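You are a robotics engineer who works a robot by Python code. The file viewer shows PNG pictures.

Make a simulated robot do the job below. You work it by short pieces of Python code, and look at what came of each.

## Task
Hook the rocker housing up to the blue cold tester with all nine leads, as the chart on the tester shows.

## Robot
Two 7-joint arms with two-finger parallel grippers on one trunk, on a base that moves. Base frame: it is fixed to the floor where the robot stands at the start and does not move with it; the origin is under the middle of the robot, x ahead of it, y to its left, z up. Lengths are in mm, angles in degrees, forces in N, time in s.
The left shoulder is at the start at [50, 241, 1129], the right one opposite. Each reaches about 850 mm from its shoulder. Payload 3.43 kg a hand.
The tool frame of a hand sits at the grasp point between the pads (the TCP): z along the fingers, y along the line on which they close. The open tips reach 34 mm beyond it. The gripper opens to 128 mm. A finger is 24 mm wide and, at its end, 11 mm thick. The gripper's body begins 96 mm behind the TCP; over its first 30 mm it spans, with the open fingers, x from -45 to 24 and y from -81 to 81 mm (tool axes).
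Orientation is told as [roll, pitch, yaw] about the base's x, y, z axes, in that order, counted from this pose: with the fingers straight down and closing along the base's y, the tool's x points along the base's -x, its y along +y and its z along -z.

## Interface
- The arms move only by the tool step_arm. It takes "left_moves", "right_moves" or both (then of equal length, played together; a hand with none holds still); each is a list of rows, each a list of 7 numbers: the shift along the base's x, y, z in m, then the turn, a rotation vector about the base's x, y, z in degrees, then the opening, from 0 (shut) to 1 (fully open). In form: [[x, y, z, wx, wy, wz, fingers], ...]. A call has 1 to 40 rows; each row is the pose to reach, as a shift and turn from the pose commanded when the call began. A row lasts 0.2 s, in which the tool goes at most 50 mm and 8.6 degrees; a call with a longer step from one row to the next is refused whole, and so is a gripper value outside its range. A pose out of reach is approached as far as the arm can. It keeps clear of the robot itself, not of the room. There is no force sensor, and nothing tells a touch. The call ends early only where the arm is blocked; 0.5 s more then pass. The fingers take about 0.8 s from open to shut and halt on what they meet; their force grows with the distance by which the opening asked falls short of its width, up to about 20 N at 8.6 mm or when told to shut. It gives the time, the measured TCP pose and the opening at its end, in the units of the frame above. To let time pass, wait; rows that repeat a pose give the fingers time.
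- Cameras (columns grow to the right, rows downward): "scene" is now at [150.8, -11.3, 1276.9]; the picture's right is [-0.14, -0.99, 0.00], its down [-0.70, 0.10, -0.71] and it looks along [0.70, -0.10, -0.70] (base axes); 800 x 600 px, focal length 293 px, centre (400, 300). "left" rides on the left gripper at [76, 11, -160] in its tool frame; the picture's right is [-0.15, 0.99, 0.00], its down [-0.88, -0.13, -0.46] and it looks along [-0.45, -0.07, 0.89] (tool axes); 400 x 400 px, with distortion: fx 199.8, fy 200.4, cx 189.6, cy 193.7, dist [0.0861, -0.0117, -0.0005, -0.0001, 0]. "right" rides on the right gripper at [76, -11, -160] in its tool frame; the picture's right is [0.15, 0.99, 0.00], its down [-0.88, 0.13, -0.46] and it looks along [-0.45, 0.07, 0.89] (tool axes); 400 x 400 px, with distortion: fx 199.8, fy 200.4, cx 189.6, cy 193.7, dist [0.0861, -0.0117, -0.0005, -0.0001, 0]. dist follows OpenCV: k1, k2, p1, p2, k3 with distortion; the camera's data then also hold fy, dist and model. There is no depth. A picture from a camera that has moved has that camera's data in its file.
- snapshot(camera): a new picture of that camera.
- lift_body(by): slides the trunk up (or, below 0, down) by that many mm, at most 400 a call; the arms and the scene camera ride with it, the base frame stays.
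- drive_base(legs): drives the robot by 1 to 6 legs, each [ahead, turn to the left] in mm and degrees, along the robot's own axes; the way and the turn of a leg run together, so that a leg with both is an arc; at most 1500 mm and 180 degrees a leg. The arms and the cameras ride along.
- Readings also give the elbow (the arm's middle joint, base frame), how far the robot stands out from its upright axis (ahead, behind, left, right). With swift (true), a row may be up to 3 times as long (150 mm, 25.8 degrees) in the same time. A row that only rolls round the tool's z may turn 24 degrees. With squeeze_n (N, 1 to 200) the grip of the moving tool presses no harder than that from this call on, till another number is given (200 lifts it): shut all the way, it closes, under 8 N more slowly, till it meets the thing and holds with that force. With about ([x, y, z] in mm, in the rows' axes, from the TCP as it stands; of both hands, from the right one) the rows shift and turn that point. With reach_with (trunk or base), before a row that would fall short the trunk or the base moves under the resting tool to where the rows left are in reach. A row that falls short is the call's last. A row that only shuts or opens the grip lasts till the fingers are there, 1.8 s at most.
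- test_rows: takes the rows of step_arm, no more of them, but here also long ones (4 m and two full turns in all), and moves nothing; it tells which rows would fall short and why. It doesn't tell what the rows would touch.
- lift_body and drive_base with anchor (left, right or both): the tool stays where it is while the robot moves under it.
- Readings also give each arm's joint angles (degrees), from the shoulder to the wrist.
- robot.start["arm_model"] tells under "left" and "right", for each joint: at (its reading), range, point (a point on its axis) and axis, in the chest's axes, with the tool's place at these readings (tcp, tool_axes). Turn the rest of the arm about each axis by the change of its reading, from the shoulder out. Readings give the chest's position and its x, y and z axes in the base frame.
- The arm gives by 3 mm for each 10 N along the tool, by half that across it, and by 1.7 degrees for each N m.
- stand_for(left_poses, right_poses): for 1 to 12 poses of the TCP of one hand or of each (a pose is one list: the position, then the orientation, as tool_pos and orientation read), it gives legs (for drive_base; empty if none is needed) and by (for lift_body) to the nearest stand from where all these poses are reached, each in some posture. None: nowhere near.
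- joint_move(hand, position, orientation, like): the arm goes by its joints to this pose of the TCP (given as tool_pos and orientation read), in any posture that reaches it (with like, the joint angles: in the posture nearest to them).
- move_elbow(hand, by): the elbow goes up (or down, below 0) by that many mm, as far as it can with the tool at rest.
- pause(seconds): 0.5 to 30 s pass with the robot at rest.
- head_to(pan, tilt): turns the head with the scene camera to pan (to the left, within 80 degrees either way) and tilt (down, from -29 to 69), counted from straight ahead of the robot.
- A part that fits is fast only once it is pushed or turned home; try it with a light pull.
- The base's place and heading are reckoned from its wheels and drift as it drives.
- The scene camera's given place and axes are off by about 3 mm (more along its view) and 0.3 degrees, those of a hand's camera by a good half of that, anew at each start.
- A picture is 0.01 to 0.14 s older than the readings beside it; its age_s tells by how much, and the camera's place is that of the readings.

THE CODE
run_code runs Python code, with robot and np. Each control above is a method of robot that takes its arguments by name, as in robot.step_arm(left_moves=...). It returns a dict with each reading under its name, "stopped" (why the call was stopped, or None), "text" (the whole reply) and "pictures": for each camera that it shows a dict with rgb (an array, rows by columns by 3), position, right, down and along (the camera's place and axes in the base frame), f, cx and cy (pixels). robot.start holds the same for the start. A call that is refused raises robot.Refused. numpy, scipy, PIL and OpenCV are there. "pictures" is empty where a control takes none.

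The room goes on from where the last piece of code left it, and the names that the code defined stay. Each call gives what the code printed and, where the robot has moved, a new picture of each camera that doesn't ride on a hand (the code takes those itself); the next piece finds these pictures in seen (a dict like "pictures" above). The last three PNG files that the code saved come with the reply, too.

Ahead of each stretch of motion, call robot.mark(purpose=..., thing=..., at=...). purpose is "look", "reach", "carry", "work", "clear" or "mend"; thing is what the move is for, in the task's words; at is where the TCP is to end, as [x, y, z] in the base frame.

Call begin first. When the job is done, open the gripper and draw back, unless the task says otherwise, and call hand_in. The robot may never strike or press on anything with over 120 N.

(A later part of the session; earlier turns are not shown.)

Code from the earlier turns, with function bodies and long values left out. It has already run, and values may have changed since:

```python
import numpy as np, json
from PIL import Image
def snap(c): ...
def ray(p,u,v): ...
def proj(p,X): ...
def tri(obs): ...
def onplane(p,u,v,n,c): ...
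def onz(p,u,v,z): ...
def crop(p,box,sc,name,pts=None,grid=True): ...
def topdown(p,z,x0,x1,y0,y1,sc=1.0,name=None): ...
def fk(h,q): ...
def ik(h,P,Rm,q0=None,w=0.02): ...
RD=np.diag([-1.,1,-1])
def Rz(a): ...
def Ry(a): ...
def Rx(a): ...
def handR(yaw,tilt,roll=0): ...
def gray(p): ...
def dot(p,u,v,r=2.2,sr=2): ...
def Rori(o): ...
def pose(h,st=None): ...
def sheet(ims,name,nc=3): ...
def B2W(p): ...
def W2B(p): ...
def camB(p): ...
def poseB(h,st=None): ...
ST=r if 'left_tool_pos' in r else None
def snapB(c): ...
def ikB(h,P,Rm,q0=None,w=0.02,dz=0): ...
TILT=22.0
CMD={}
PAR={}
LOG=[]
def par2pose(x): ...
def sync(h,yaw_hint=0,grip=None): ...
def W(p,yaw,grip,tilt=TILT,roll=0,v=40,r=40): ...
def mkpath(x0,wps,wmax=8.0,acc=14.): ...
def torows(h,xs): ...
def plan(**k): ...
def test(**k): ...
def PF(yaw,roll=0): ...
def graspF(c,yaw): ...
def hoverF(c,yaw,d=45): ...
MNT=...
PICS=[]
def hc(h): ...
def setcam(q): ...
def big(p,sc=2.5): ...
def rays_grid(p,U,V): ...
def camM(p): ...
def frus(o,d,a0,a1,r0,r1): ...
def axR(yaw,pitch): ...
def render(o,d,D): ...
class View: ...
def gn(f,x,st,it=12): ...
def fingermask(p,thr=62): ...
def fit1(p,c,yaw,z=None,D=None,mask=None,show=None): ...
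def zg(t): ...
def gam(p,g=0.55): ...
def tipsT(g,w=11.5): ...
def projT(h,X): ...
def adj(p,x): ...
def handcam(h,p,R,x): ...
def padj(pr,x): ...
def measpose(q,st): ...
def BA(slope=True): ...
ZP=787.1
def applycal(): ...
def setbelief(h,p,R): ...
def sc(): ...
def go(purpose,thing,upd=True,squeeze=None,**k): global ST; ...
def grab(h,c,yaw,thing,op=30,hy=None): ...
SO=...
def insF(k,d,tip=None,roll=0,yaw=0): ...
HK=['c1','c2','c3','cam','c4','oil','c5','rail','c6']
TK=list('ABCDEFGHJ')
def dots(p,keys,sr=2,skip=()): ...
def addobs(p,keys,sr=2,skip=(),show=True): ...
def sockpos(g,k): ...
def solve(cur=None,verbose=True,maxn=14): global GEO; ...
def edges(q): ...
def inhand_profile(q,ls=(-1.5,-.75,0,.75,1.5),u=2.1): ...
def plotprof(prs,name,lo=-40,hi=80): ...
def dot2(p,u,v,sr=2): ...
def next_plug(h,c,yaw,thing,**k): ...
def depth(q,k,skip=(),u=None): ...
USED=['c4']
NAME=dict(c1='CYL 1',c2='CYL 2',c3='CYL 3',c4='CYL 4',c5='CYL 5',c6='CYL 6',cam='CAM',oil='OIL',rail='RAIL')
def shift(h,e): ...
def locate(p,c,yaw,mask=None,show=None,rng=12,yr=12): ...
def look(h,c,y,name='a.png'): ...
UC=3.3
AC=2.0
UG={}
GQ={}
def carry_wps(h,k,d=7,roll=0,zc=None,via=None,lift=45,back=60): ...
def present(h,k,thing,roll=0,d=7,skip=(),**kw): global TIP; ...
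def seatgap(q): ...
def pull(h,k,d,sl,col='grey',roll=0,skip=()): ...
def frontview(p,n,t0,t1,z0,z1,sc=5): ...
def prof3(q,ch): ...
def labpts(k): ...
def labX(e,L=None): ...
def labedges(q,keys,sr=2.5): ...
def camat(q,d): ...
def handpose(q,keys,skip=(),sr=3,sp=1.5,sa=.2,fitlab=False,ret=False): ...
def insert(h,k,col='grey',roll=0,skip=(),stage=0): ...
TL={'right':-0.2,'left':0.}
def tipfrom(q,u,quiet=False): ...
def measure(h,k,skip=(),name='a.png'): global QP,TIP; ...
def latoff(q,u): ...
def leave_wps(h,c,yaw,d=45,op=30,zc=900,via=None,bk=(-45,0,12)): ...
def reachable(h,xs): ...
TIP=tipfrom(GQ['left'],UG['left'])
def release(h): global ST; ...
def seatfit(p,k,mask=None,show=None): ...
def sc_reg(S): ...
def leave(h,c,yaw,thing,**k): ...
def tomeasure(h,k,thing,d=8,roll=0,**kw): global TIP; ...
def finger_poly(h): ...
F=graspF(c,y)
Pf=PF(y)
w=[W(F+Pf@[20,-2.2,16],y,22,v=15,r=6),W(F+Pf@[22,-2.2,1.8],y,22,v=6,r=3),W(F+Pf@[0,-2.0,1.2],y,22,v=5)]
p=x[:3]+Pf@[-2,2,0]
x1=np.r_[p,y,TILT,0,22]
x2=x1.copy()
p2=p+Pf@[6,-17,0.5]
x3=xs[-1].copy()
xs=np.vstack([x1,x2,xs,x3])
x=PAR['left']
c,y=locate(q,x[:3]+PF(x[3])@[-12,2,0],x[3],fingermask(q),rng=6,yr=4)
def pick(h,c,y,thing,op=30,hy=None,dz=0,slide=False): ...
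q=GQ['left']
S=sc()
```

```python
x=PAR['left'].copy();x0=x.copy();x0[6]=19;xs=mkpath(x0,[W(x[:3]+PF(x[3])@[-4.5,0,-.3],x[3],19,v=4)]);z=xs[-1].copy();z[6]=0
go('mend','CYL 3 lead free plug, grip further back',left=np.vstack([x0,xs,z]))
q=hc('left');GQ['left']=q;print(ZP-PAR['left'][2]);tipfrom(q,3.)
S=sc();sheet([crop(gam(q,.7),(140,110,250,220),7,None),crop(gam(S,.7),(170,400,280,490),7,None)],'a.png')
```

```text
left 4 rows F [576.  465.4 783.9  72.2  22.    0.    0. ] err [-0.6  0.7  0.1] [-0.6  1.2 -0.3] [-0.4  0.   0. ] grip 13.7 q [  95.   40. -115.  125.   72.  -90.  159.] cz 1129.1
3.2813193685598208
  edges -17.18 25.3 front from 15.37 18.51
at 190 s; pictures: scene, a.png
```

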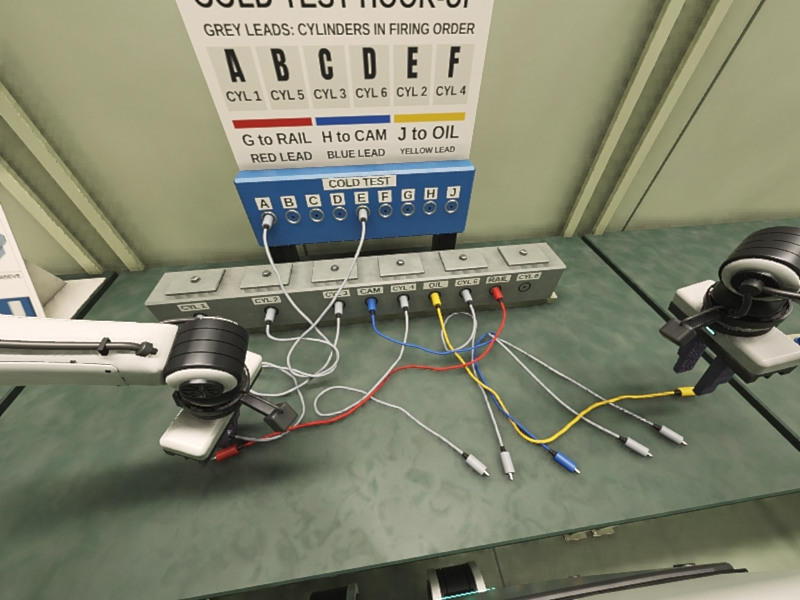

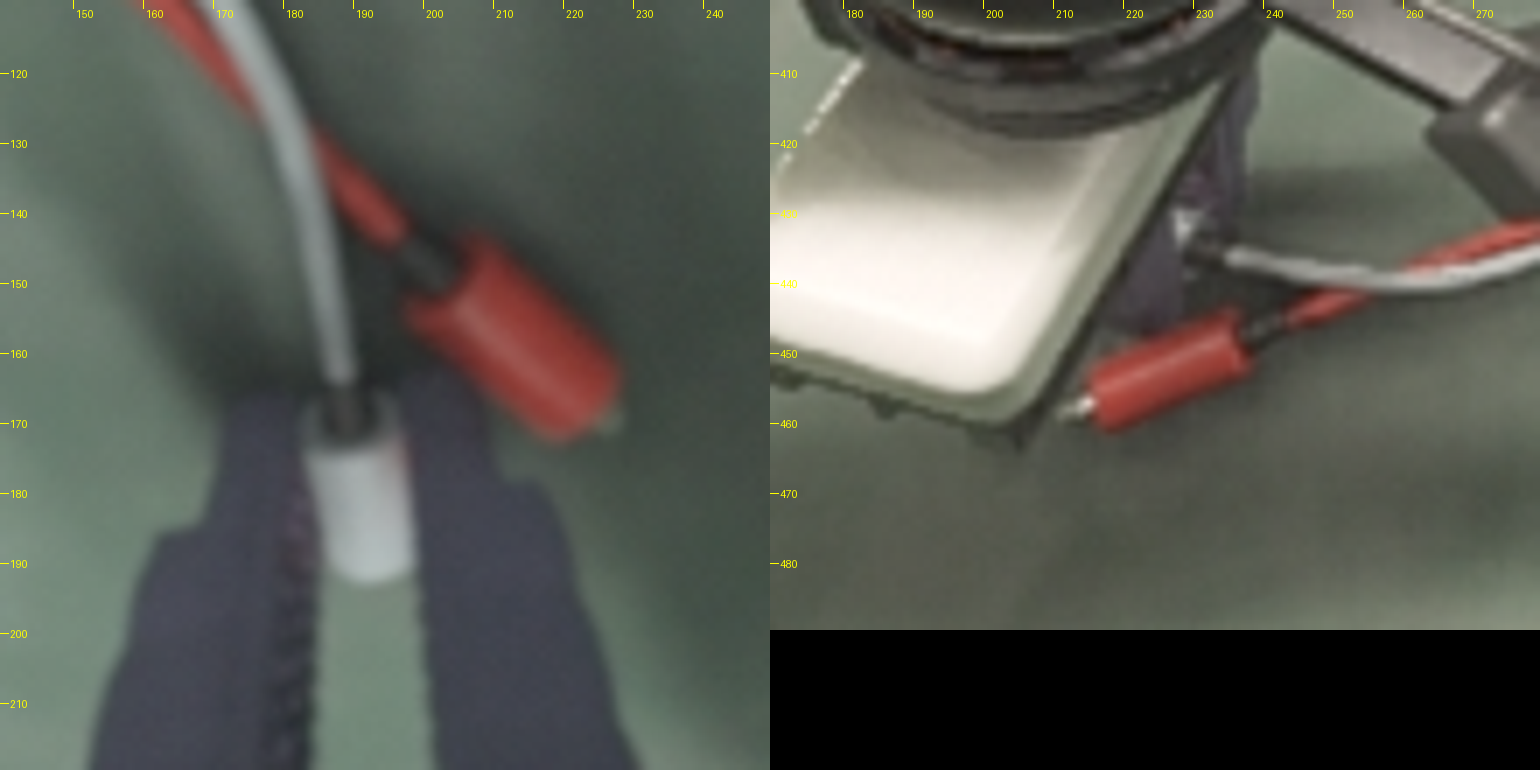

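```python
DT=0.
def insF(k,d,tip=None,roll=0,yaw=0): return SO[k]-PF(yaw,roll)@Ry(-DT)@(TIP if tip is None else tip)-np.array([d,0,0])
def WI(k,d,roll,v,r=40,off=(0,0,0)): return W(insF(k,d,roll=roll)+np.array(off,float),0,0,tilt=TILT+DT,roll=roll,v=v,r=r)
def tipfrom(q,u,quiet=False):
    h=q['name'];ca,_,cu=(RD.T@Ry(TILT)).T@(MNT[h][0]-[0,0,34]);j,f=edges(q);s_=np.sin(np.radians(-DT))
    af=(f-ca)*(cu-u-7.2)/(cu-2.1)+ca-.75+7.2*s_; aj=(j-ca)*(cu-(u-37.9*s_)-1.7)/(cu-2.1)+ca+37.9+1.7*s_
    if not quiet: print('  edges',j,f,'front from',round(af,2),round(aj,2))
    TU[0]=u;return np.array([(af+aj)/2+10,TL[h],u+10*s_])
TU=[0]
def depth(q,k,skip=(),u=None):
    keys=HK if k in HK else TK;h=q['name'];p,R=poseB(h,q['st']);q2=dict(q,cmd=(q['cmd'][0]+np.where(np.abs(p-q['cmd'][0])>1.8,p-q['cmd'][0],0),R));setcam(q2)
    r=handpose(q2,keys,list(skip)+[k]+list(USED))
    if r is None: print('  no dots');P,R=p,R
    else: P,R=r
    tp=tipfrom(q,UG[h]);tip=P+34*R[:,2]+R@(RD.T@Ry(TILT))@tp;d=tip-SO[k];print('  => tip - socket',np.round(d,2),'slip',round(tp[0]-TIP[0],2));return d,tp[0]-TIP[0]
def carry_wps(h,k,d=7,roll=0,zc=None,via=None,lift=45,back=60):
    x=PAR[h];p=x[:3];y=x[3];E=insF(k,d,roll=roll);zc=zc or max(E[2]+35,885)
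    a=p+[4,0,lift];pre=E+[-back-15,0,12]
    vias=[np.r_[(a[:2]+pre[:2])/2,zc]] if via is None else [np.array(v,float) for v in via]
    pts=[a]+vias+[pre];cl=np.cumsum([np.linalg.norm(pts[i+1]-pts[i]) for i in range(len(pts)-1)]);fr=cl/cl[-1]
    return [W(a,y,0,v=25,r=25)]+[W(v,y*(1-f),0,tilt=TILT+DT*f,roll=roll*f,r=120) for v,f in zip(vias,fr)]+[WI(k,d+back+15,roll,40,35,(0,0,12)),WI(k,d+24,roll,20,12),WI(k,d,roll,6)]
def measure(h,k,skip=(),name='a.png'):
    global TIP,QP
    q=hc(h);QP=q;keys=HK if k in HK else TK
    r=handpose(q,keys,list(skip)+USED,ret=True,sp=1.)
    if r is None: print('NO POSE');cam=q
    else: setbelief(h,*r[0]);cam=r[1]
    TIP=tipfrom(q,UG[h]);R=CMD[h][1];print('  grasp edges',edges(GQ[h]),'tip - socket',np.round(PAR[h][:3]+R@(RD.T@Ry(TILT))@TIP-SO[k],2))
    a=crop(gam(q,.8),(10,100,370,260),3.2,None,proj(cam,[SO[x] for x in keys]));b=crop(gam(q,.8),(155,145,225,230),6,None,proj(cam,SO[k]))
    im=Image.new('RGB',(a.width+b.width,a.height));im.paste(a,(0,0));im.paste(b,(a.width,0));im.save(name)
def insert(h,k,col='grey',roll=0,skip=(),stage=0):
    th=col+' lead plug into '+NAME[k];qs=[]
    def fin(res):
        sheet([crop(gam(q,.8),(160,150,220,225),6.5,None) for q in qs],'a.png',4);return res
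    if stage==0:
        x=PAR[h];d0=(insF(k,0,roll=roll)-x[:3])[0]
        go('work',th,upd=False,**{h:[WI(k,d0*.6,roll,4,1),WI(k,-6,roll,4)]})
        q=hc(h);qs.append(q);d,sl=depth(q,k,skip)
        if d[0]<2.6 or abs(sl)>1.5: print('NOT ENTERED');return fin(False)
    go('work',th,upd=False,**{h:[WI(k,-17,roll,4)]})
    q=hc(h);qs.append(q);d,sl=depth(q,k,skip);print('  gap',seatgap(q))
    if d[0]<8.8 or abs(sl)>1.5: print('NOT HOME');return fin(False)
    go('work',th+', light pull',upd=False,**{h:[WI(k,-(d[0]-sl-2.0),roll,6)]})
    q=hc(h);qs.append(q);d2,sl2=depth(q,k,skip);print('  gap',seatgap(q))
    ok=d2[0]>d[0]-0.7;print('HOLDS' if ok else 'CAME LOOSE')
    if ok: USED.append(k)
    return fin(ok)
DT=4.5;UG['left']=3.1;print(tipfrom(q,3.1))
if tomeasure('left','C','grey lead plug from CYL 3 to tester socket C',d=8,lift=130,via=[[660,400,1020]],back=45): measure('left','C',skip=['B','D'])
```

```text
edges -17.18 25.3 front from 14.69 15.76
[25.224  0.     2.315]
left 20 rows F [852.6 300.1 990.1   0.   26.5   0.    0. ] err [-0.9 -0.5 -0.1] [ 0.  -0.7 -1.5] [0.2 0.  0.2] grip 13.6 q [106.  17. -95.  73.  82. -79.  57.] cz 1127.5
  cam dev [-0.92 -0.04 -0.43 -0.01  0.09  0.16] F dev [-0.97 -0.   -0.45] ['C', 'F', 'G', 'H'] 70 edges rms 0.09 cost 4.5 
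  edges -17.47 25.72 front from 15.09 15.48
  grasp edges [-17.18  25.3 ] tip - socket [-9.22 -0.24 -1.05]
at 194 s; pictures: scene, a.png
```

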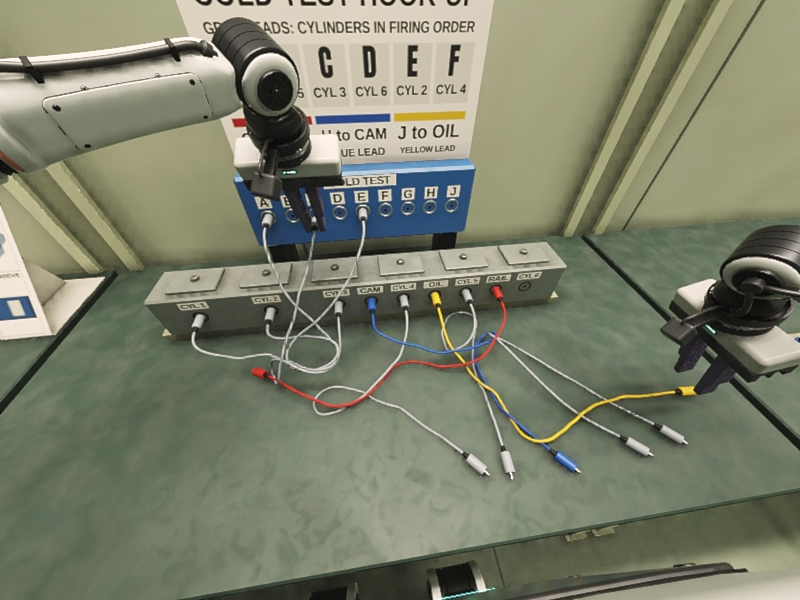

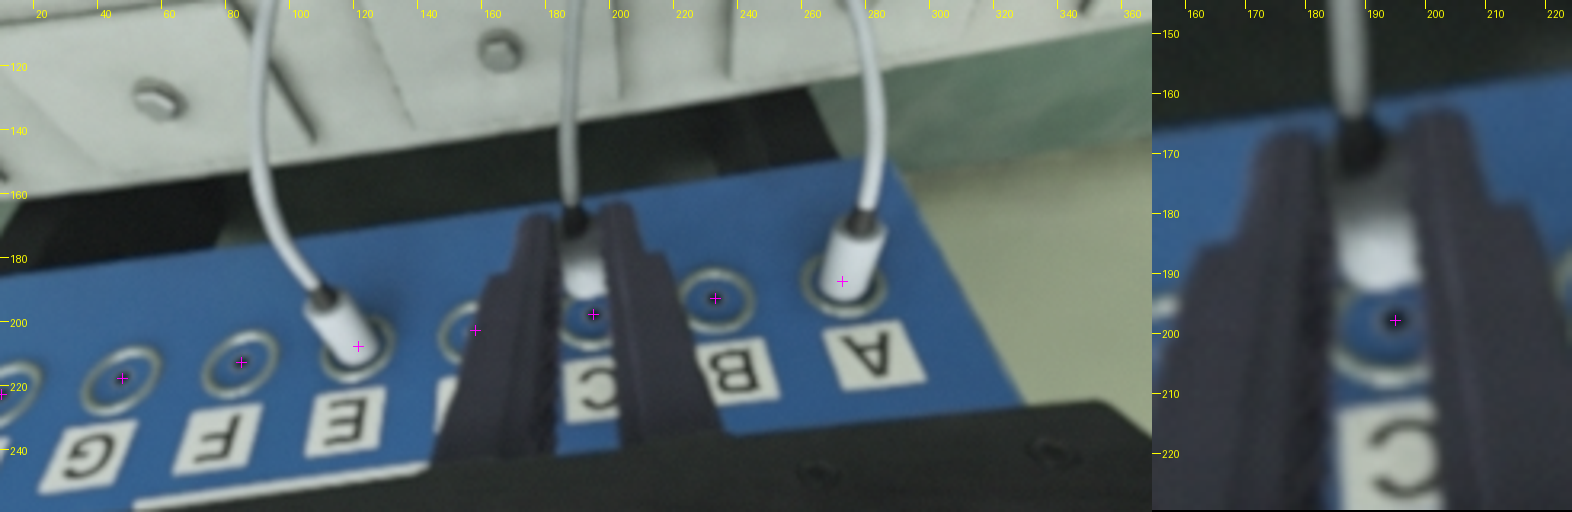

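```python
insert('left','C',skip=['D'])
S=sc_reg(sc());q=PICS[-1];sheet([crop(S,(230,300,390,430),6,None),crop(q,(40,0,360,170),3,None)],'b.png')
```

```text
left 4 rows F [866.6 300.1 990.1   0.   26.5   0.    0. ] err [-3.  -0.7  2.4] [-2.1  0.5  0.9] [ 0.1  0.3 -0.6] grip 13.6 q [105.  15. -95.  68.  83. -79.  53.] cz 1126.7
  cam dev [ 0.95  0.09 -0.95  0.04  0.18  0.23] F dev [-2.28  0.07  1.36] ['B', 'F', 'G'] 67 edges rms 0.12 cost 5.5 
  edges -15.36 25.69 front from 15.06 17.51
  => tip - socket [ 4.75 -0.09  1.23] slip 1.0
left 3 rows F [877.6 300.1 990.1   0.   26.5   0.    0. ] err [-5.6 -0.6  1.4] [-5.   0.  -1.1] [ 0.2  1.  -0.5] grip 13.7 q [104.  14. -94.  64.  84. -79.  51.] cz 1127.5
  cam dev [-0.23 -0.02  0.93  0.    0.31  0.21] F dev [-6.52 -0.01  0.6 ] ['B', 'F', 'G'] 70 edges rms 0.16 cost 7.1 
  edges -17.97 25.21 front from 14.6 15.0
  => tip - socket [10.09 -0.15 -0.01] slip -0.48
  gap 14.11
left 2 rows F [869.2 300.1 990.1   0.   26.5   0.    0. ] err [ 2.7 -0.9 -0.2] [ 1.8 -0.4 -1.1] [-0.1  0.1 -0.6] grip 13.6 q [105.  15. -94.  67.  82. -78.  52.] cz 1126.4
  cam dev [-0.55  0.19  0.32  0.05  0.14  0.24] F dev [2.06 0.06 0.25] ['B', 'F', 'G'] 69 edges rms 0.17 cost 6.4 
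  edges -17.57 25.24 front from 14.63 15.38
  => tip - socket [10.38 -0.12  0.12] slip -0.27
  gap 14.38
HOLDS
at 197 s; pictures: scene, a.png, b.png
```

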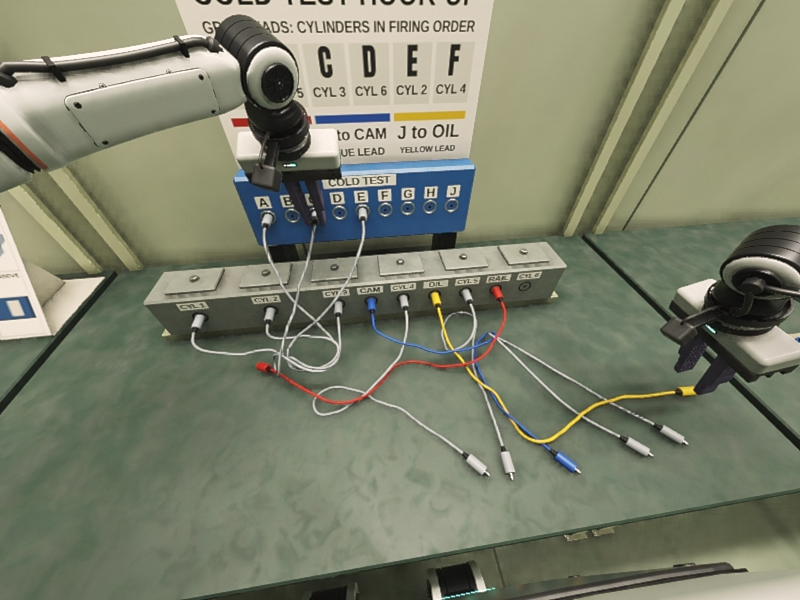

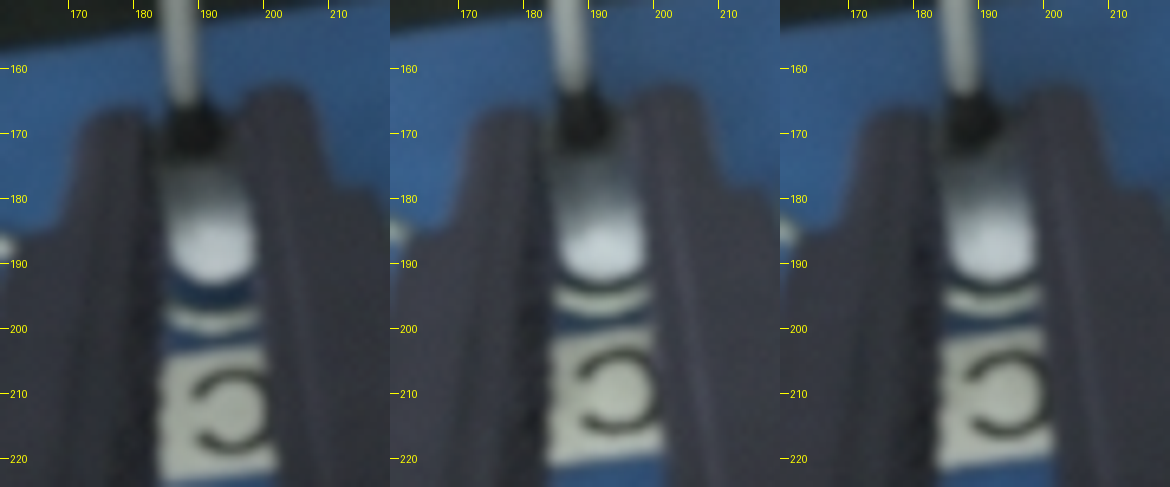

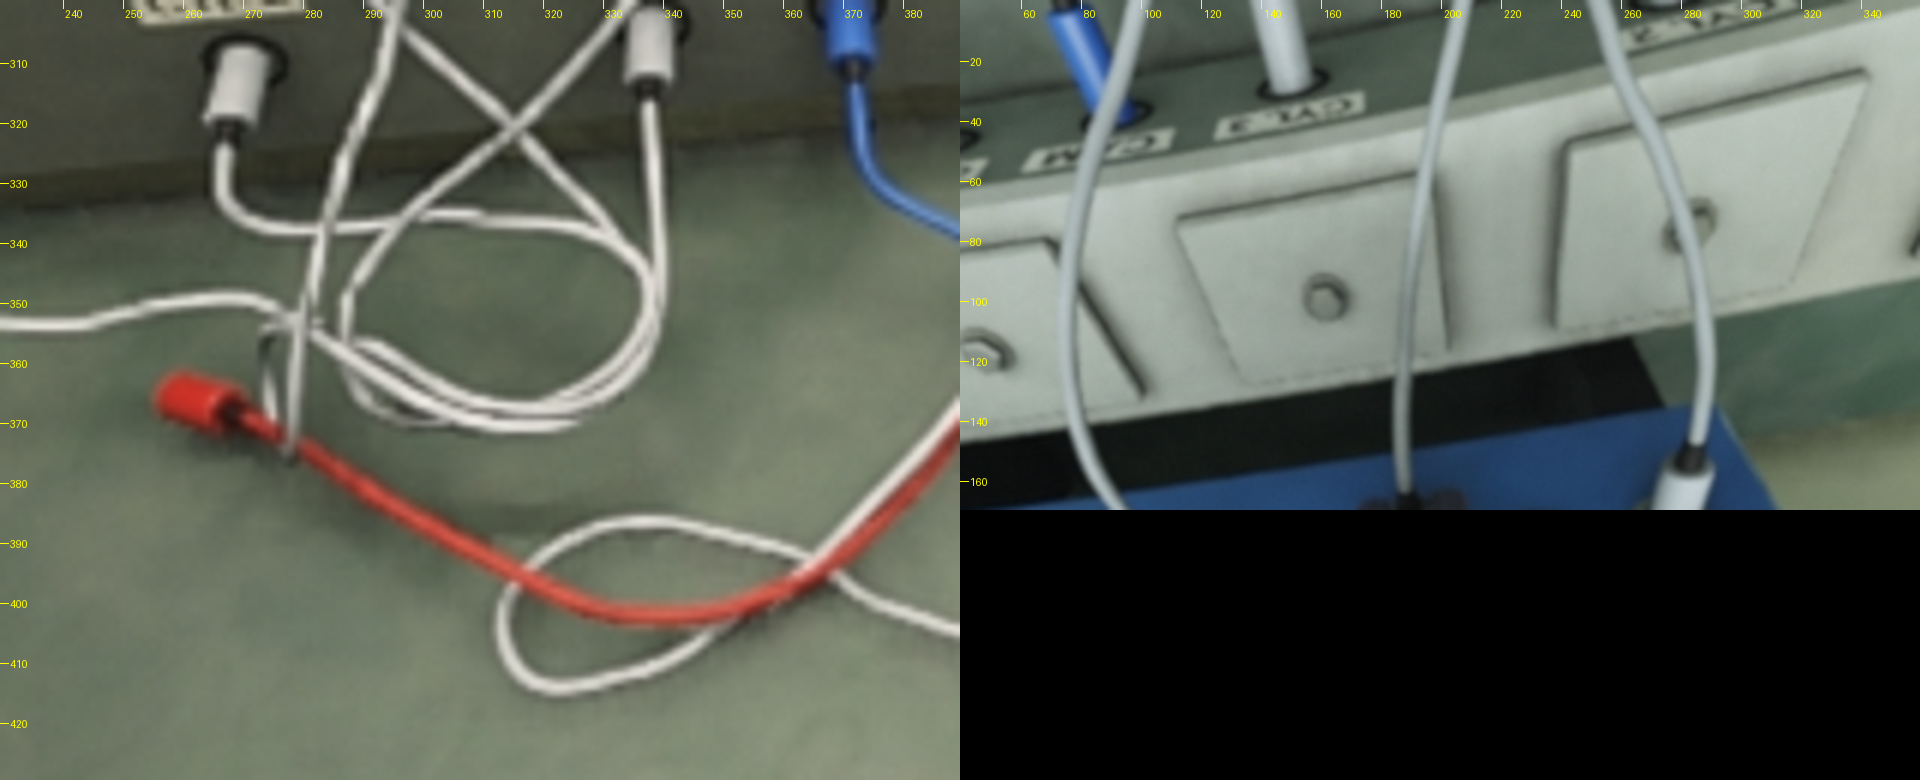

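```python
DT=0.;topdown(S,786,540,780,200,520,5,'a.png')
ims=[];print(locate(S,onz(S,261,367,ZP),55,show=ims,rng=6,yr=12));sheet(ims,'b.png')
```

```text
plug scene [697.1 426.9 787.1] 58.8 e 10.5
(array([697.099, 426.937, 787.1  ]), np.float64(58.78550977617877))
at 197 s; pictures: a.png, b.png
```

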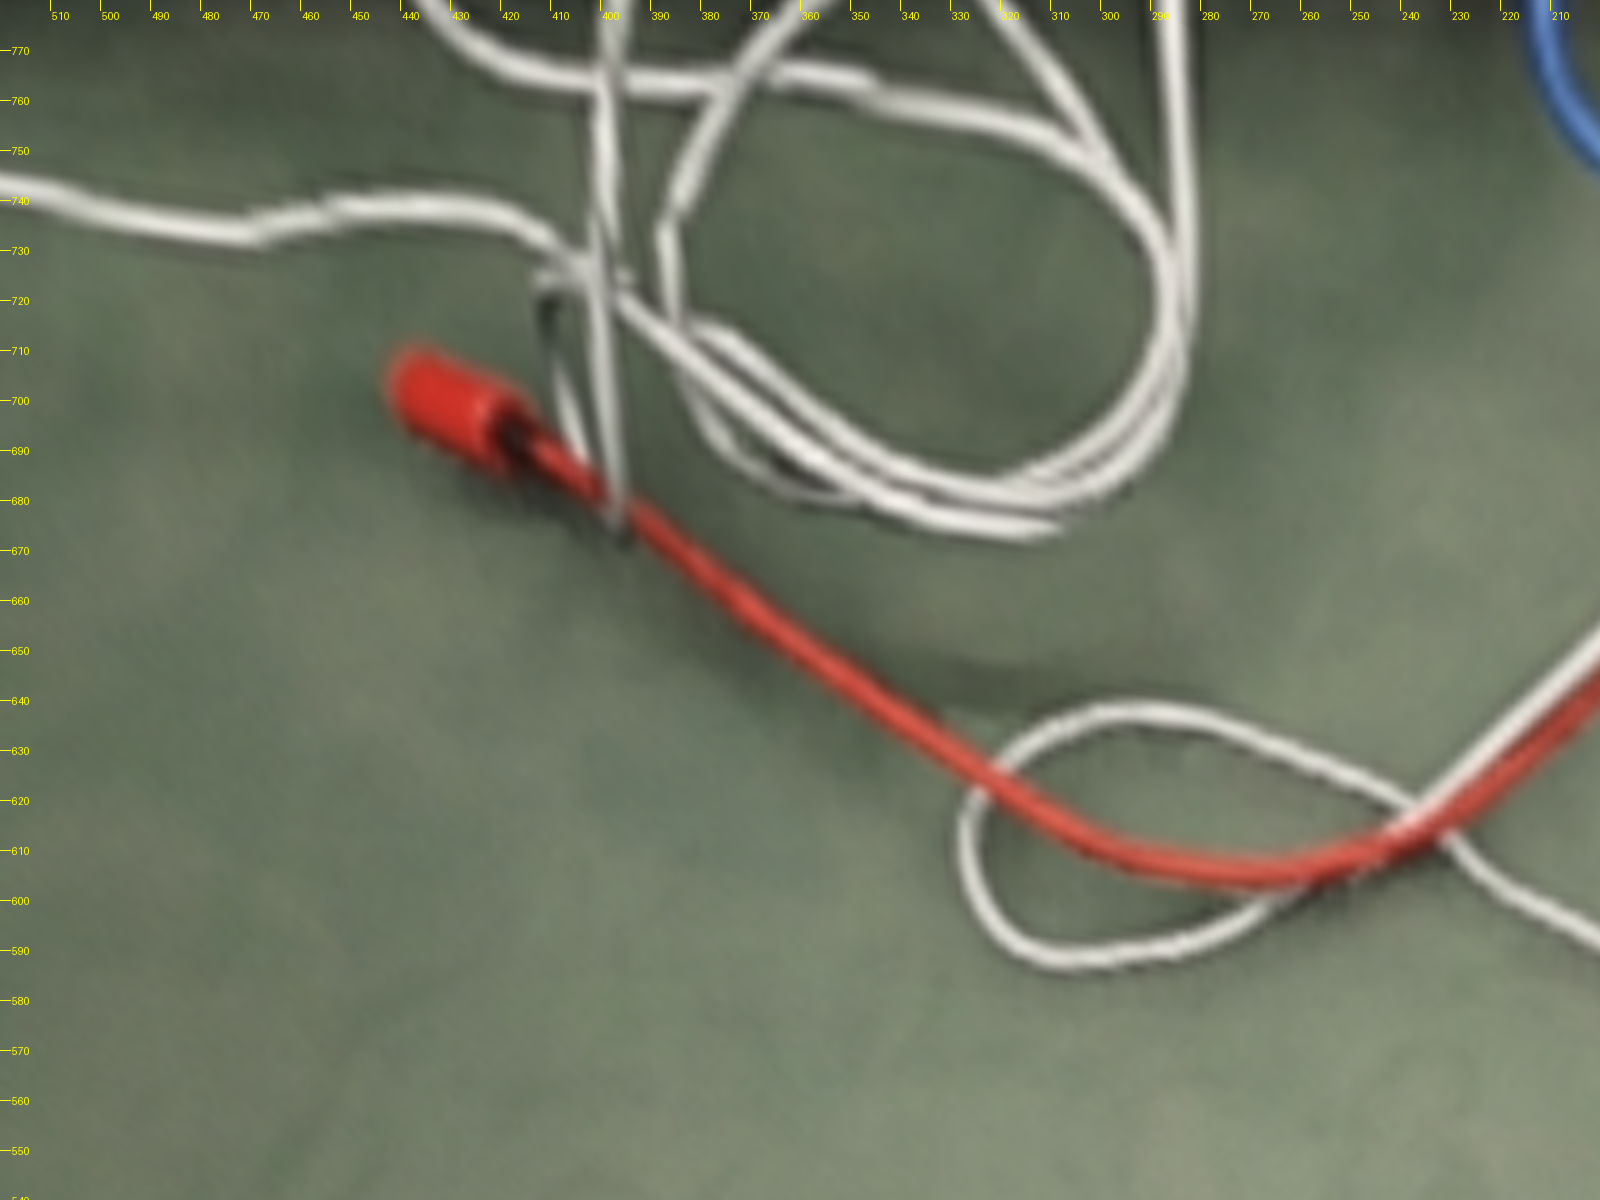

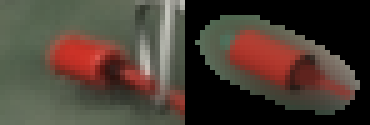

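```python
cc=np.array([632,344,797.]);yc=52
if leave('left',cc,yc,'red lead cable',d=55,via=[690,325,985],bk=(-50,0,5)):
    q=hc('left');S=sc_reg(sc());sheet([crop(gam(q,.8),(80,50,310,240),4,None),crop(S,(230,310,400,450),5.4,None)],'a.png')
```

```text
left 12 rows F [618.1 326.2 844.7  52.   22.    0.   30. ] err [ 2.3 -0.1  1.6] [2.2 0.4 1.2] [ 0.2 -0.1 -0.4] grip 28.5 q [ 101.   17. -106.  112.   82.  -92.  146.] cz 1124.9
at 201 s; pictures: scene, a.png
```

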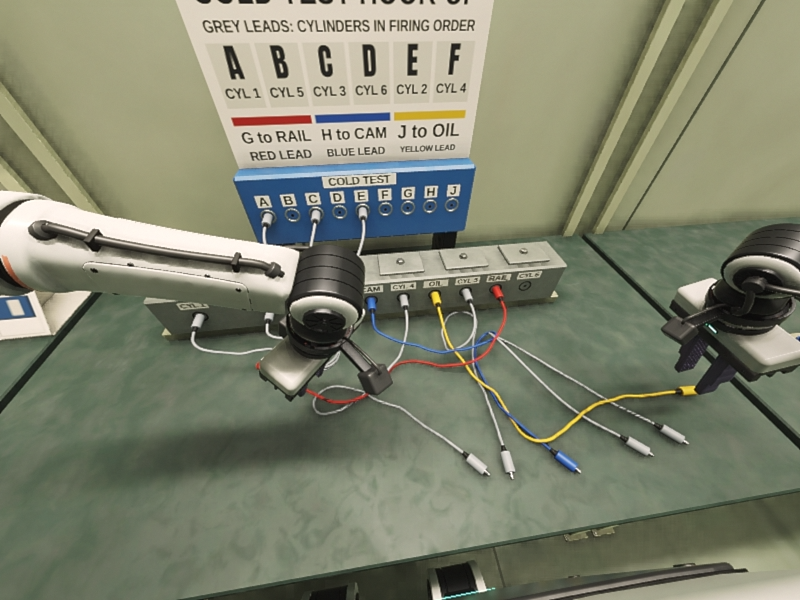

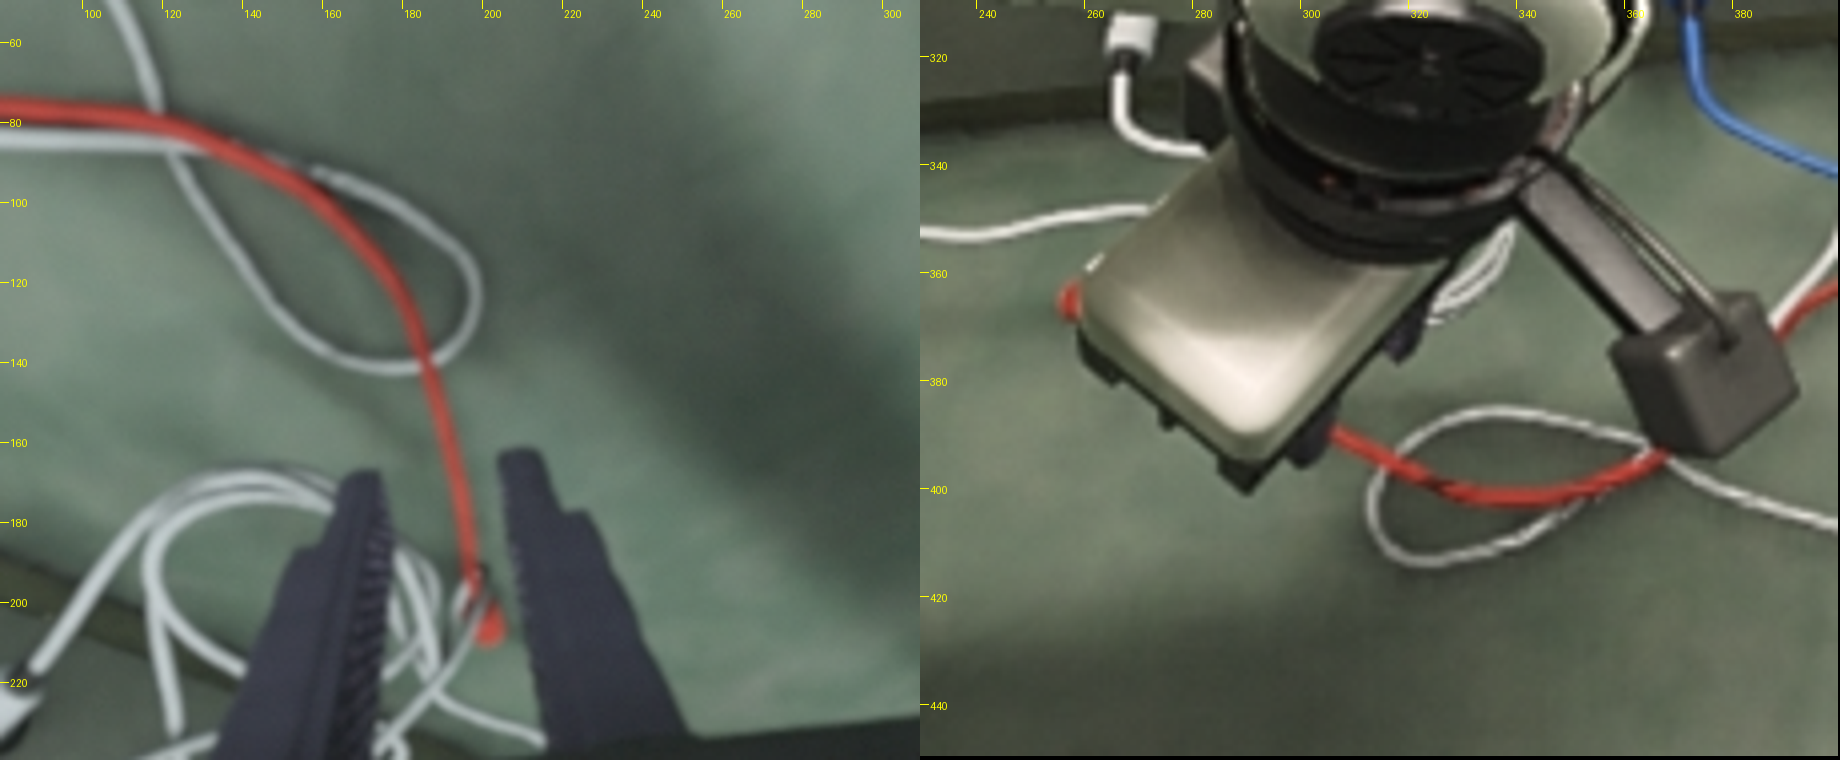

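```python
cur=np.array([[605,270],[609,295],[624,322],[638,341],[652,360],[666,378],[678,394],[690,411]],float);Cs=S['position']
for u,v in[(168,108),(180,125),(186,139),(189,150),(191.5,160),(194,172),(196.5,187)]:
    best=[]
    for z in np.arange(780,845,.5):
        P=onz(q,u,v,z);Q=Cs+(P-Cs)*(786-Cs[2])/(z-Cs[2]);best.append((abs(np.interp(Q[1],cur[:,1],cur[:,0])-Q[0]),P))
    print((u,v),min(best,key=lambda b:b[0]))
```

```text
(168, 108) (np.float64(0.033242659011307296), array([596.257, 276.288, 806.   ]))
(180, 125) (np.float64(0.031031003320890704), array([602.054, 296.881, 805.   ]))
(186, 139) (np.float64(0.03773469675934393), array([608.269, 310.968, 809.   ]))
(189, 150) (np.float64(0.06685327341119773), array([617.064, 323.925, 808.   ]))
(191.5, 160) (np.float64(0.014368308073812841), array([624.549, 335.038, 810.   ]))
(194, 172) (np.float64(0.06095699996717485), array([636.681, 351.307, 809.5  ]))
(196.5, 187) (np.float64(0.02996100848667993), array([655.438, 374.92 , 808.   ]))
at 201 s; pictures: none, as the robot has not moved
```

```python
F=np.array([628,339.5,799.]);yc=54
xs=mkpath(PAR['left'],[W(F-16*handR(yc,TILT)[:,2],yc,19,v=20,r=8),W(F,yc,19,v=8)]);z=xs[-1].copy();z[6]=0
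if reachable('left',xs): go('mend','red lead cable',left=np.vstack([xs,z]))
w=[W(F+PF(yc)@[-60,0,14],yc-4,0,v=14,r=30),W([500,285,822],35,0,v=20,r=30)]
if 1<ST['left_grip_width']<7 and reachable('left',plan(left=w)['left']): go('mend','red lead, out of the grey loop',left=w)
q=hc('left');S=sc_reg(sc());sheet([crop(gam(q,.8),(80,70,310,260),4,None),crop(S,(230,330,420,490),4.7,None)],'a.png')
```

```text
left 5 rows F [628.  339.5 799.   54.   22.    0.    0. ] err [ 1.6 -0.2  1.4] [0.8 0.4 1.5] [-0.3 -0.  -0.1] grip 0.3 q [  97.   18. -111.  110.   77.  -88.  147.] cz 1124.9
at 203 s; pictures: scene, a.png
```

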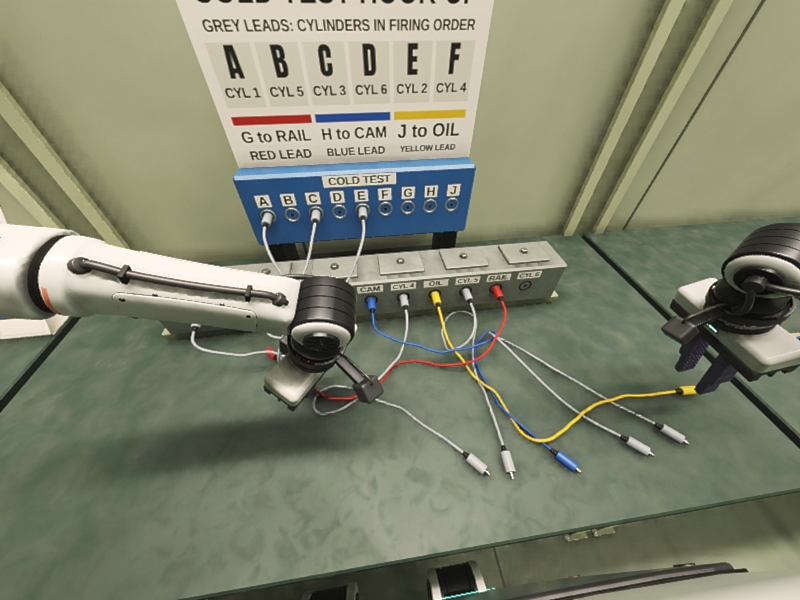

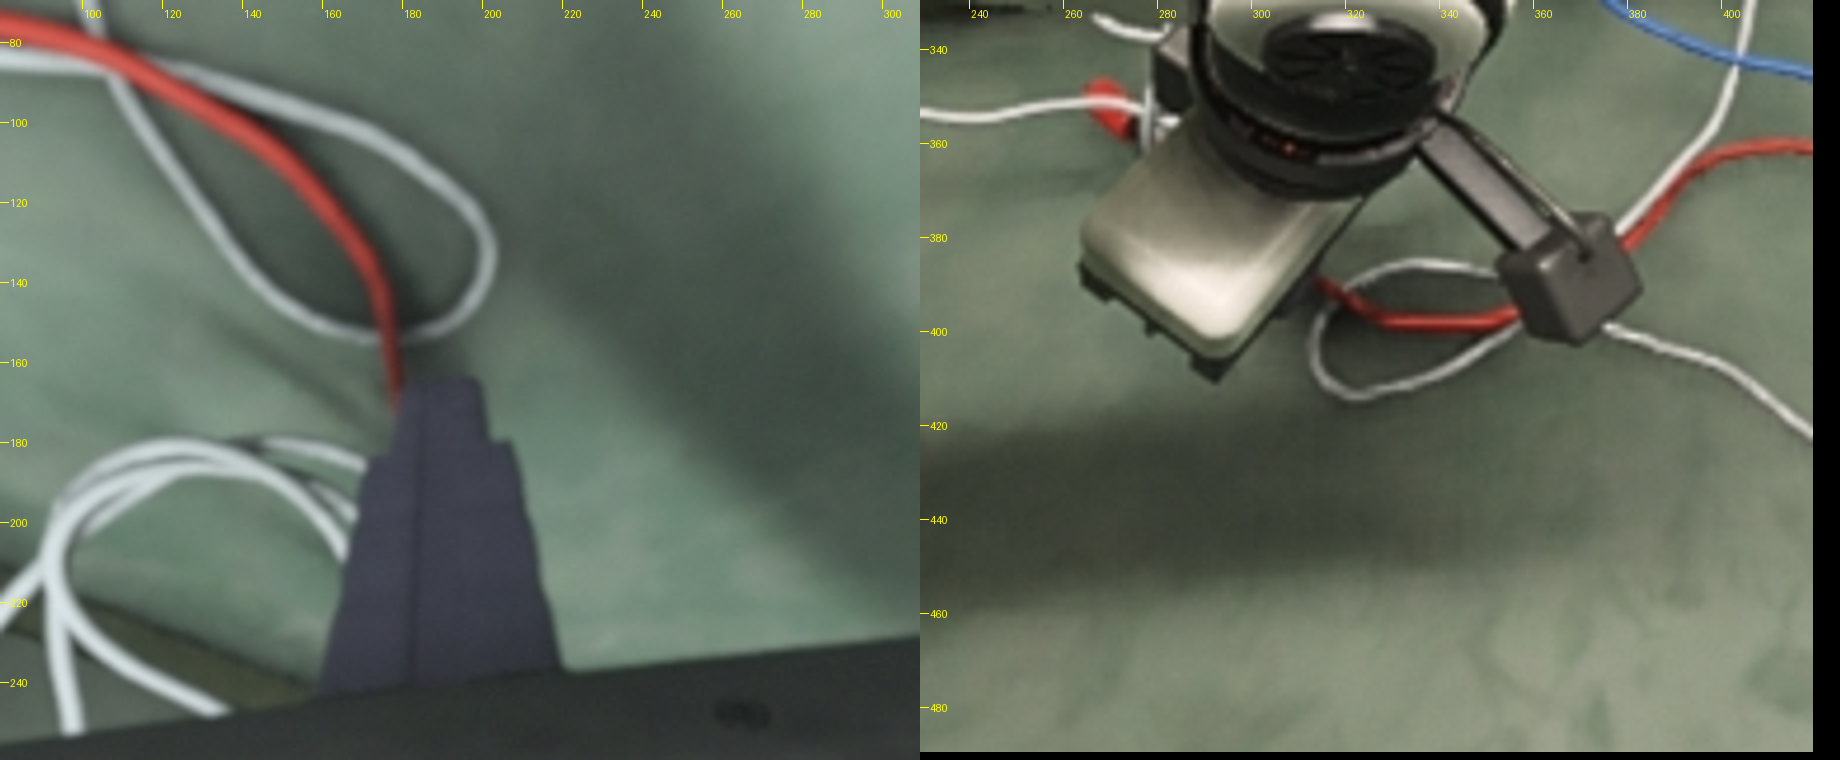

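```python
def redness(p):
    a=p['rgb'].astype(float);return np.clip(a[...,0]-np.maximum(a[...,1],a[...,2]),0,None)
def rowctr(p,v,u0,u1):
    w=redness(p)[v,u0:u1];w=np.clip(w-.3*w.max(),0,None);return (w@np.arange(u0,u1))/w.sum(),redness(p)[v,u0:u1].sum()/redness(p)[v,u0:u1].max()
rs=redness(S)
cs=np.array([[u,(np.clip(rs[380:410,u]-15,0,None)@np.arange(380,410))/np.clip(rs[380:410,u]-15,0,None).sum()] for u in range(316,353)])
for v in(95,105,115,125,135,145,160,168):
    u,wd=rowctr(q,v,110,200);best=[]
    for z in np.arange(778,830,.5):
        P=onz(q,u,v,z);uv=proj(S,P);best.append((abs(np.interp(uv[0],cs[:,0],cs[:,1])-uv[1])+(9 if not 315<uv[0]<354 else 0),P,uv))
    b=min(best,key=lambda b:b[0]);print(v,round(u,1),round(wd,1),round(b[0],2),b[1].round(1),b[2].round(1),'| at 783:',onz(q,u,v,783).round(1))
print(PAR['left'],proj(q,PAR['left'][:3]))
sheet([crop(gam(q,.7),(130,100,230,200),8,None),crop(S,(250,335,370,425),7,None)],'a.png')
```

```text
95 127.7 11.7 9.74 [615.5 252.9 778. ] [356.3 396.7] | at 783: [613.2 252.2 783. ]
105 144.3 9.9 0.01 [599.8 260.8 806.5] [350.1 397.8] | at 783: [610.4 265.9 783. ]
115 155.6 7.2 0.01 [598.2 269.8 810.5] [344.3 398.3] | at 783: [610.5 277.8 783. ]
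125 163.9 6.6 0.01 [601.8 280.5 806.5] [338.2 398.2] | at 783: [612.6 288.9 783. ]
135 171.0 5.5 0.01 [609.3 294.5 796.5] [330.9 397.9] | at 783: [615.7 300.2 783. ]
145 175.0 4.8 0.0 [614.4 304.  796.5] [325.4 395.8] | at 783: [621.3 310.5 783. ]
160 177.5 4.0 0.01 [627.8 319.8 792.5] [317.  390.9] | at 783: [633.3 325.2 783. ]
168 178.1 2.9 2.77 [626.3 318.9 806.5] [315.9 387.6] | at 783: [641.1 333.4 783. ]
[628.654 339.484 799.741  53.969  21.916  -0.078   0.   ] [190.727 175.139]
at 203 s; pictures: a.png
```

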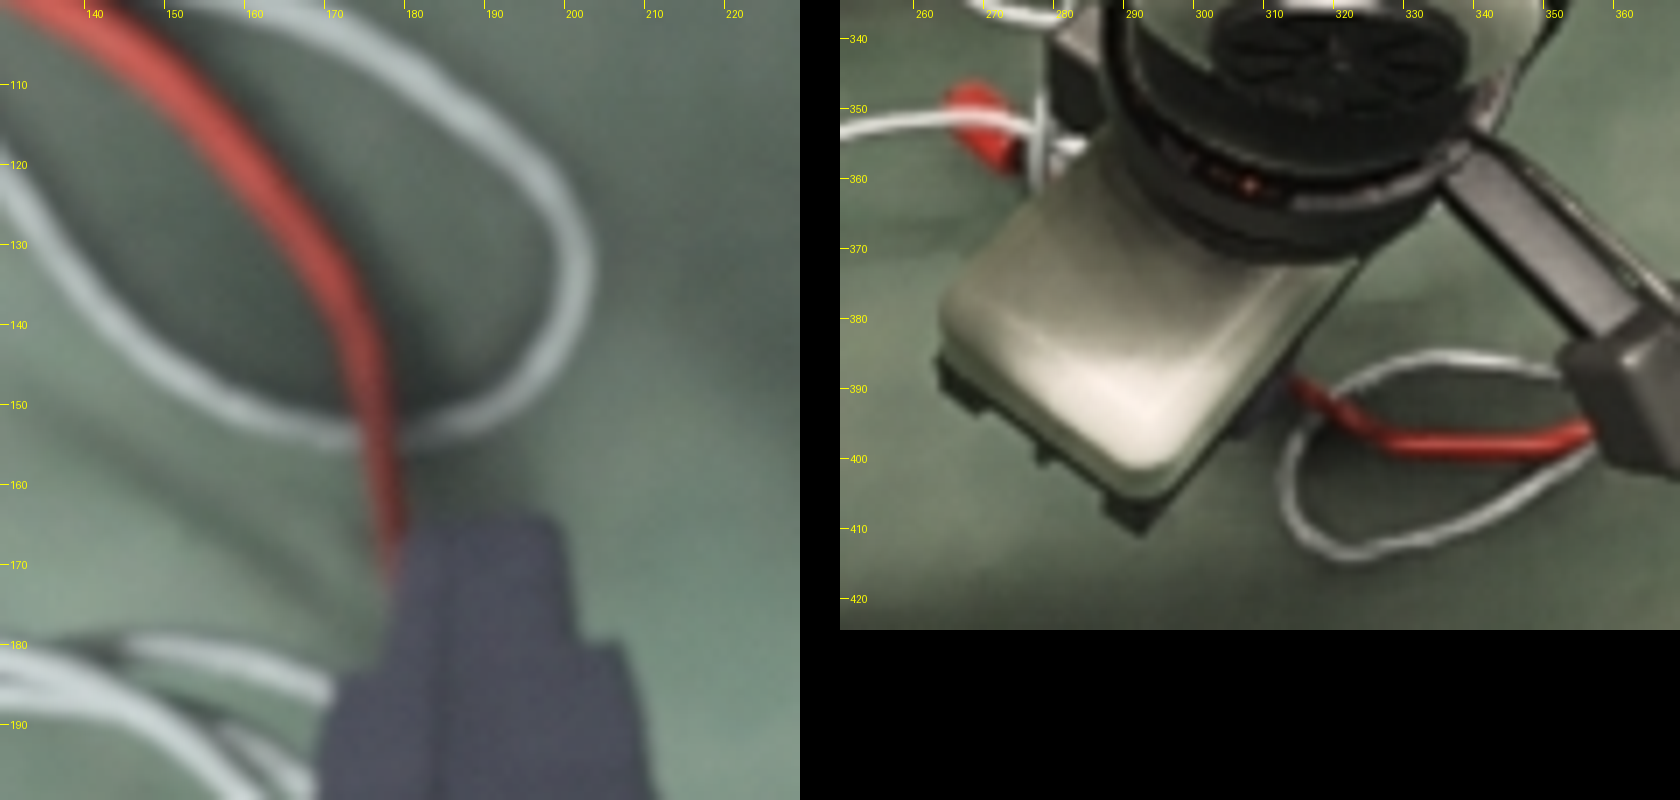

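```python
x=PAR['left'];R=handR(*x[3:6])
go('mend','red lead cable',left=[W(x[:3]-26*R[:,2]+PF(54)@[6,-8,0],54,24,v=12)])
q=hc('left');S=sc_reg(sc());sheet([crop(gam(q,.7),(120,100,240,220),7,None),crop(S,(240,330,380,430),6.5,None)],'a.png')
for v in(125,135,145,155,165,175,185,195):
    try: u,wd=rowctr(q,v,150,215);print(v,round(u,1),round(wd,1),[ (PF(54).T@(onz(q,u,v,z)-PAR['left'][:3]))[:2].round(1) for z in(785,795,808)])
    except Exception as e: pass
```

```text
left 3 rows F [632.9 331.8 823.9  54.   22.    0.   24. ] err [-2.1  1.4  0.7] [-1.6  0.1 -1.5] [-0.1  0.1 -0.1] grip 23.8 q [  99.   17. -108.  110.   80.  -90.  146.] cz 1124.9
125 183.0 4.6 [array([-34.9,  -1. ]), array([-40.6,  -0.4]), array([-48.1,   0.5])]
135 184.8 4.6 [array([-23.1,  -0.9]), array([-29.5,  -0.3]), array([-37.8,   0.5])]
145 186.2 3.9 [array([-10.3,  -1.4]), array([-17.3,  -0.8]), array([-26.5,   0.1])]
155 187.1 4.0 [array([ 3.6, -2.6]), array([-4.1, -1.9]), array([-14.2,  -1. ])]
165 187.6 4.0 [array([18.9, -4.3]), array([10.4, -3.5]), array([-0.8, -2.5])]
175 187.6 4.0 [array([35.8, -6.8]), array([26.3, -5.9]), array([14. , -4.7])]
185 186.8 3.8 [array([ 54.2, -10.6]), array([43.8, -9.5]), array([30.3, -8. ])]
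195 185.7 4.0 [array([ 74.7, -15.5]), array([ 63.2, -14.1]), array([ 48.3, -12.3])]
at 204 s; pictures: scene, a.png
```

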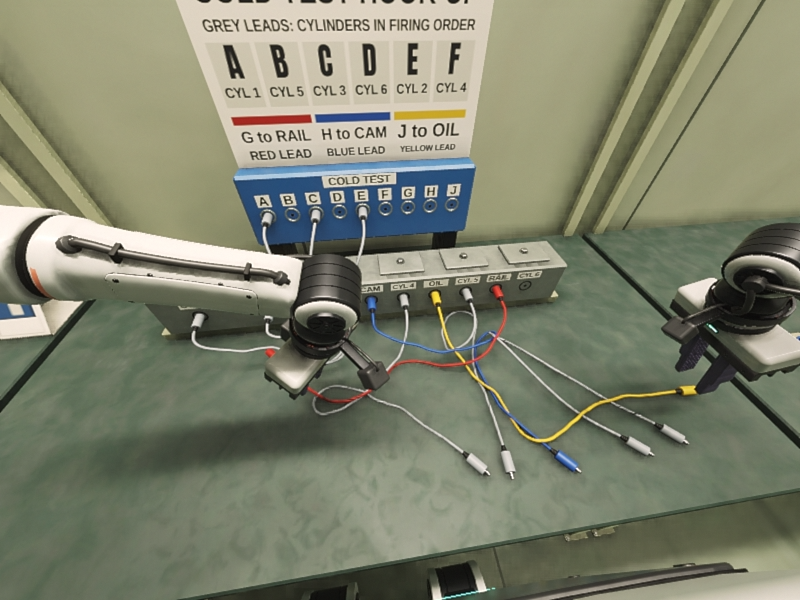

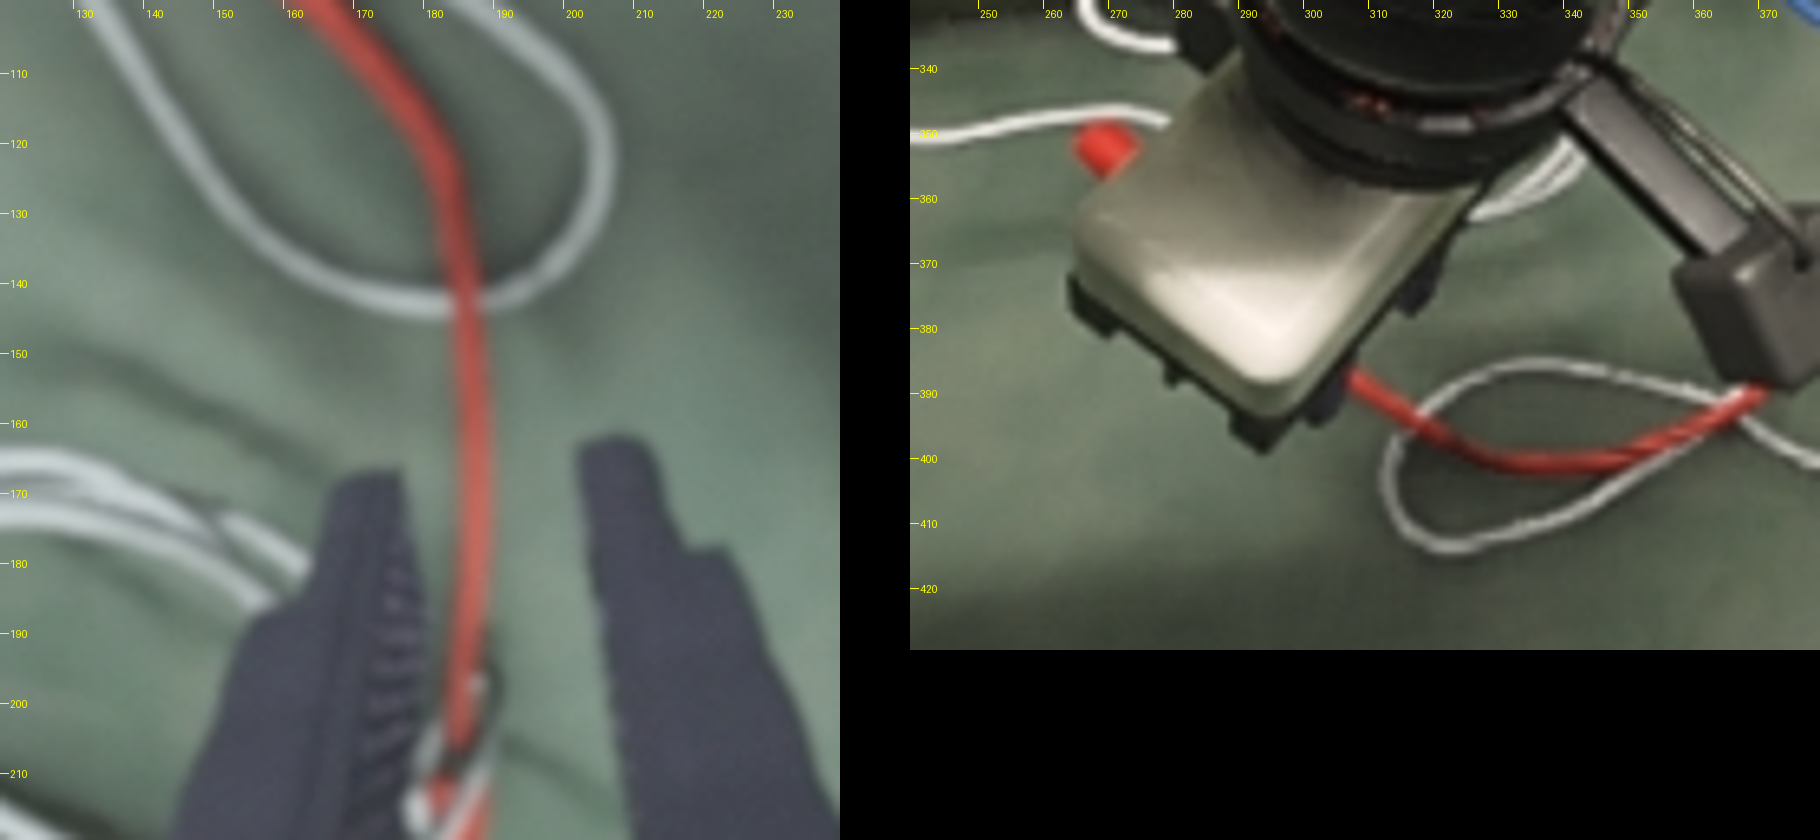

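```python
F=PAR['left'][:3]+PF(54)@[9,-3.3,0];F[2]=787.5
go('mend','red lead cable',left=[W(F-14*handR(51,TILT)[:,2],51,24,v=14,r=6),W(F,51,24,v=7)])
q=hc('left');S=sc_reg(sc());sheet([crop(gam(q,.7),(120,110,250,230),7,None),crop(S,(240,330,380,430),6.5,None)],'a.png')
```

```text
left 4 rows F [640.2 337.4 787.5  51.   22.    0.   24. ] err [-0.6  0.2 -0.2] [ 0.2 -0.  -1.8] [0.1 0.1 0.2] grip 23.8 q [  96.   17. -112.  108.   75.  -86.  144.] cz 1125.5
at 205 s; pictures: scene, a.png
```

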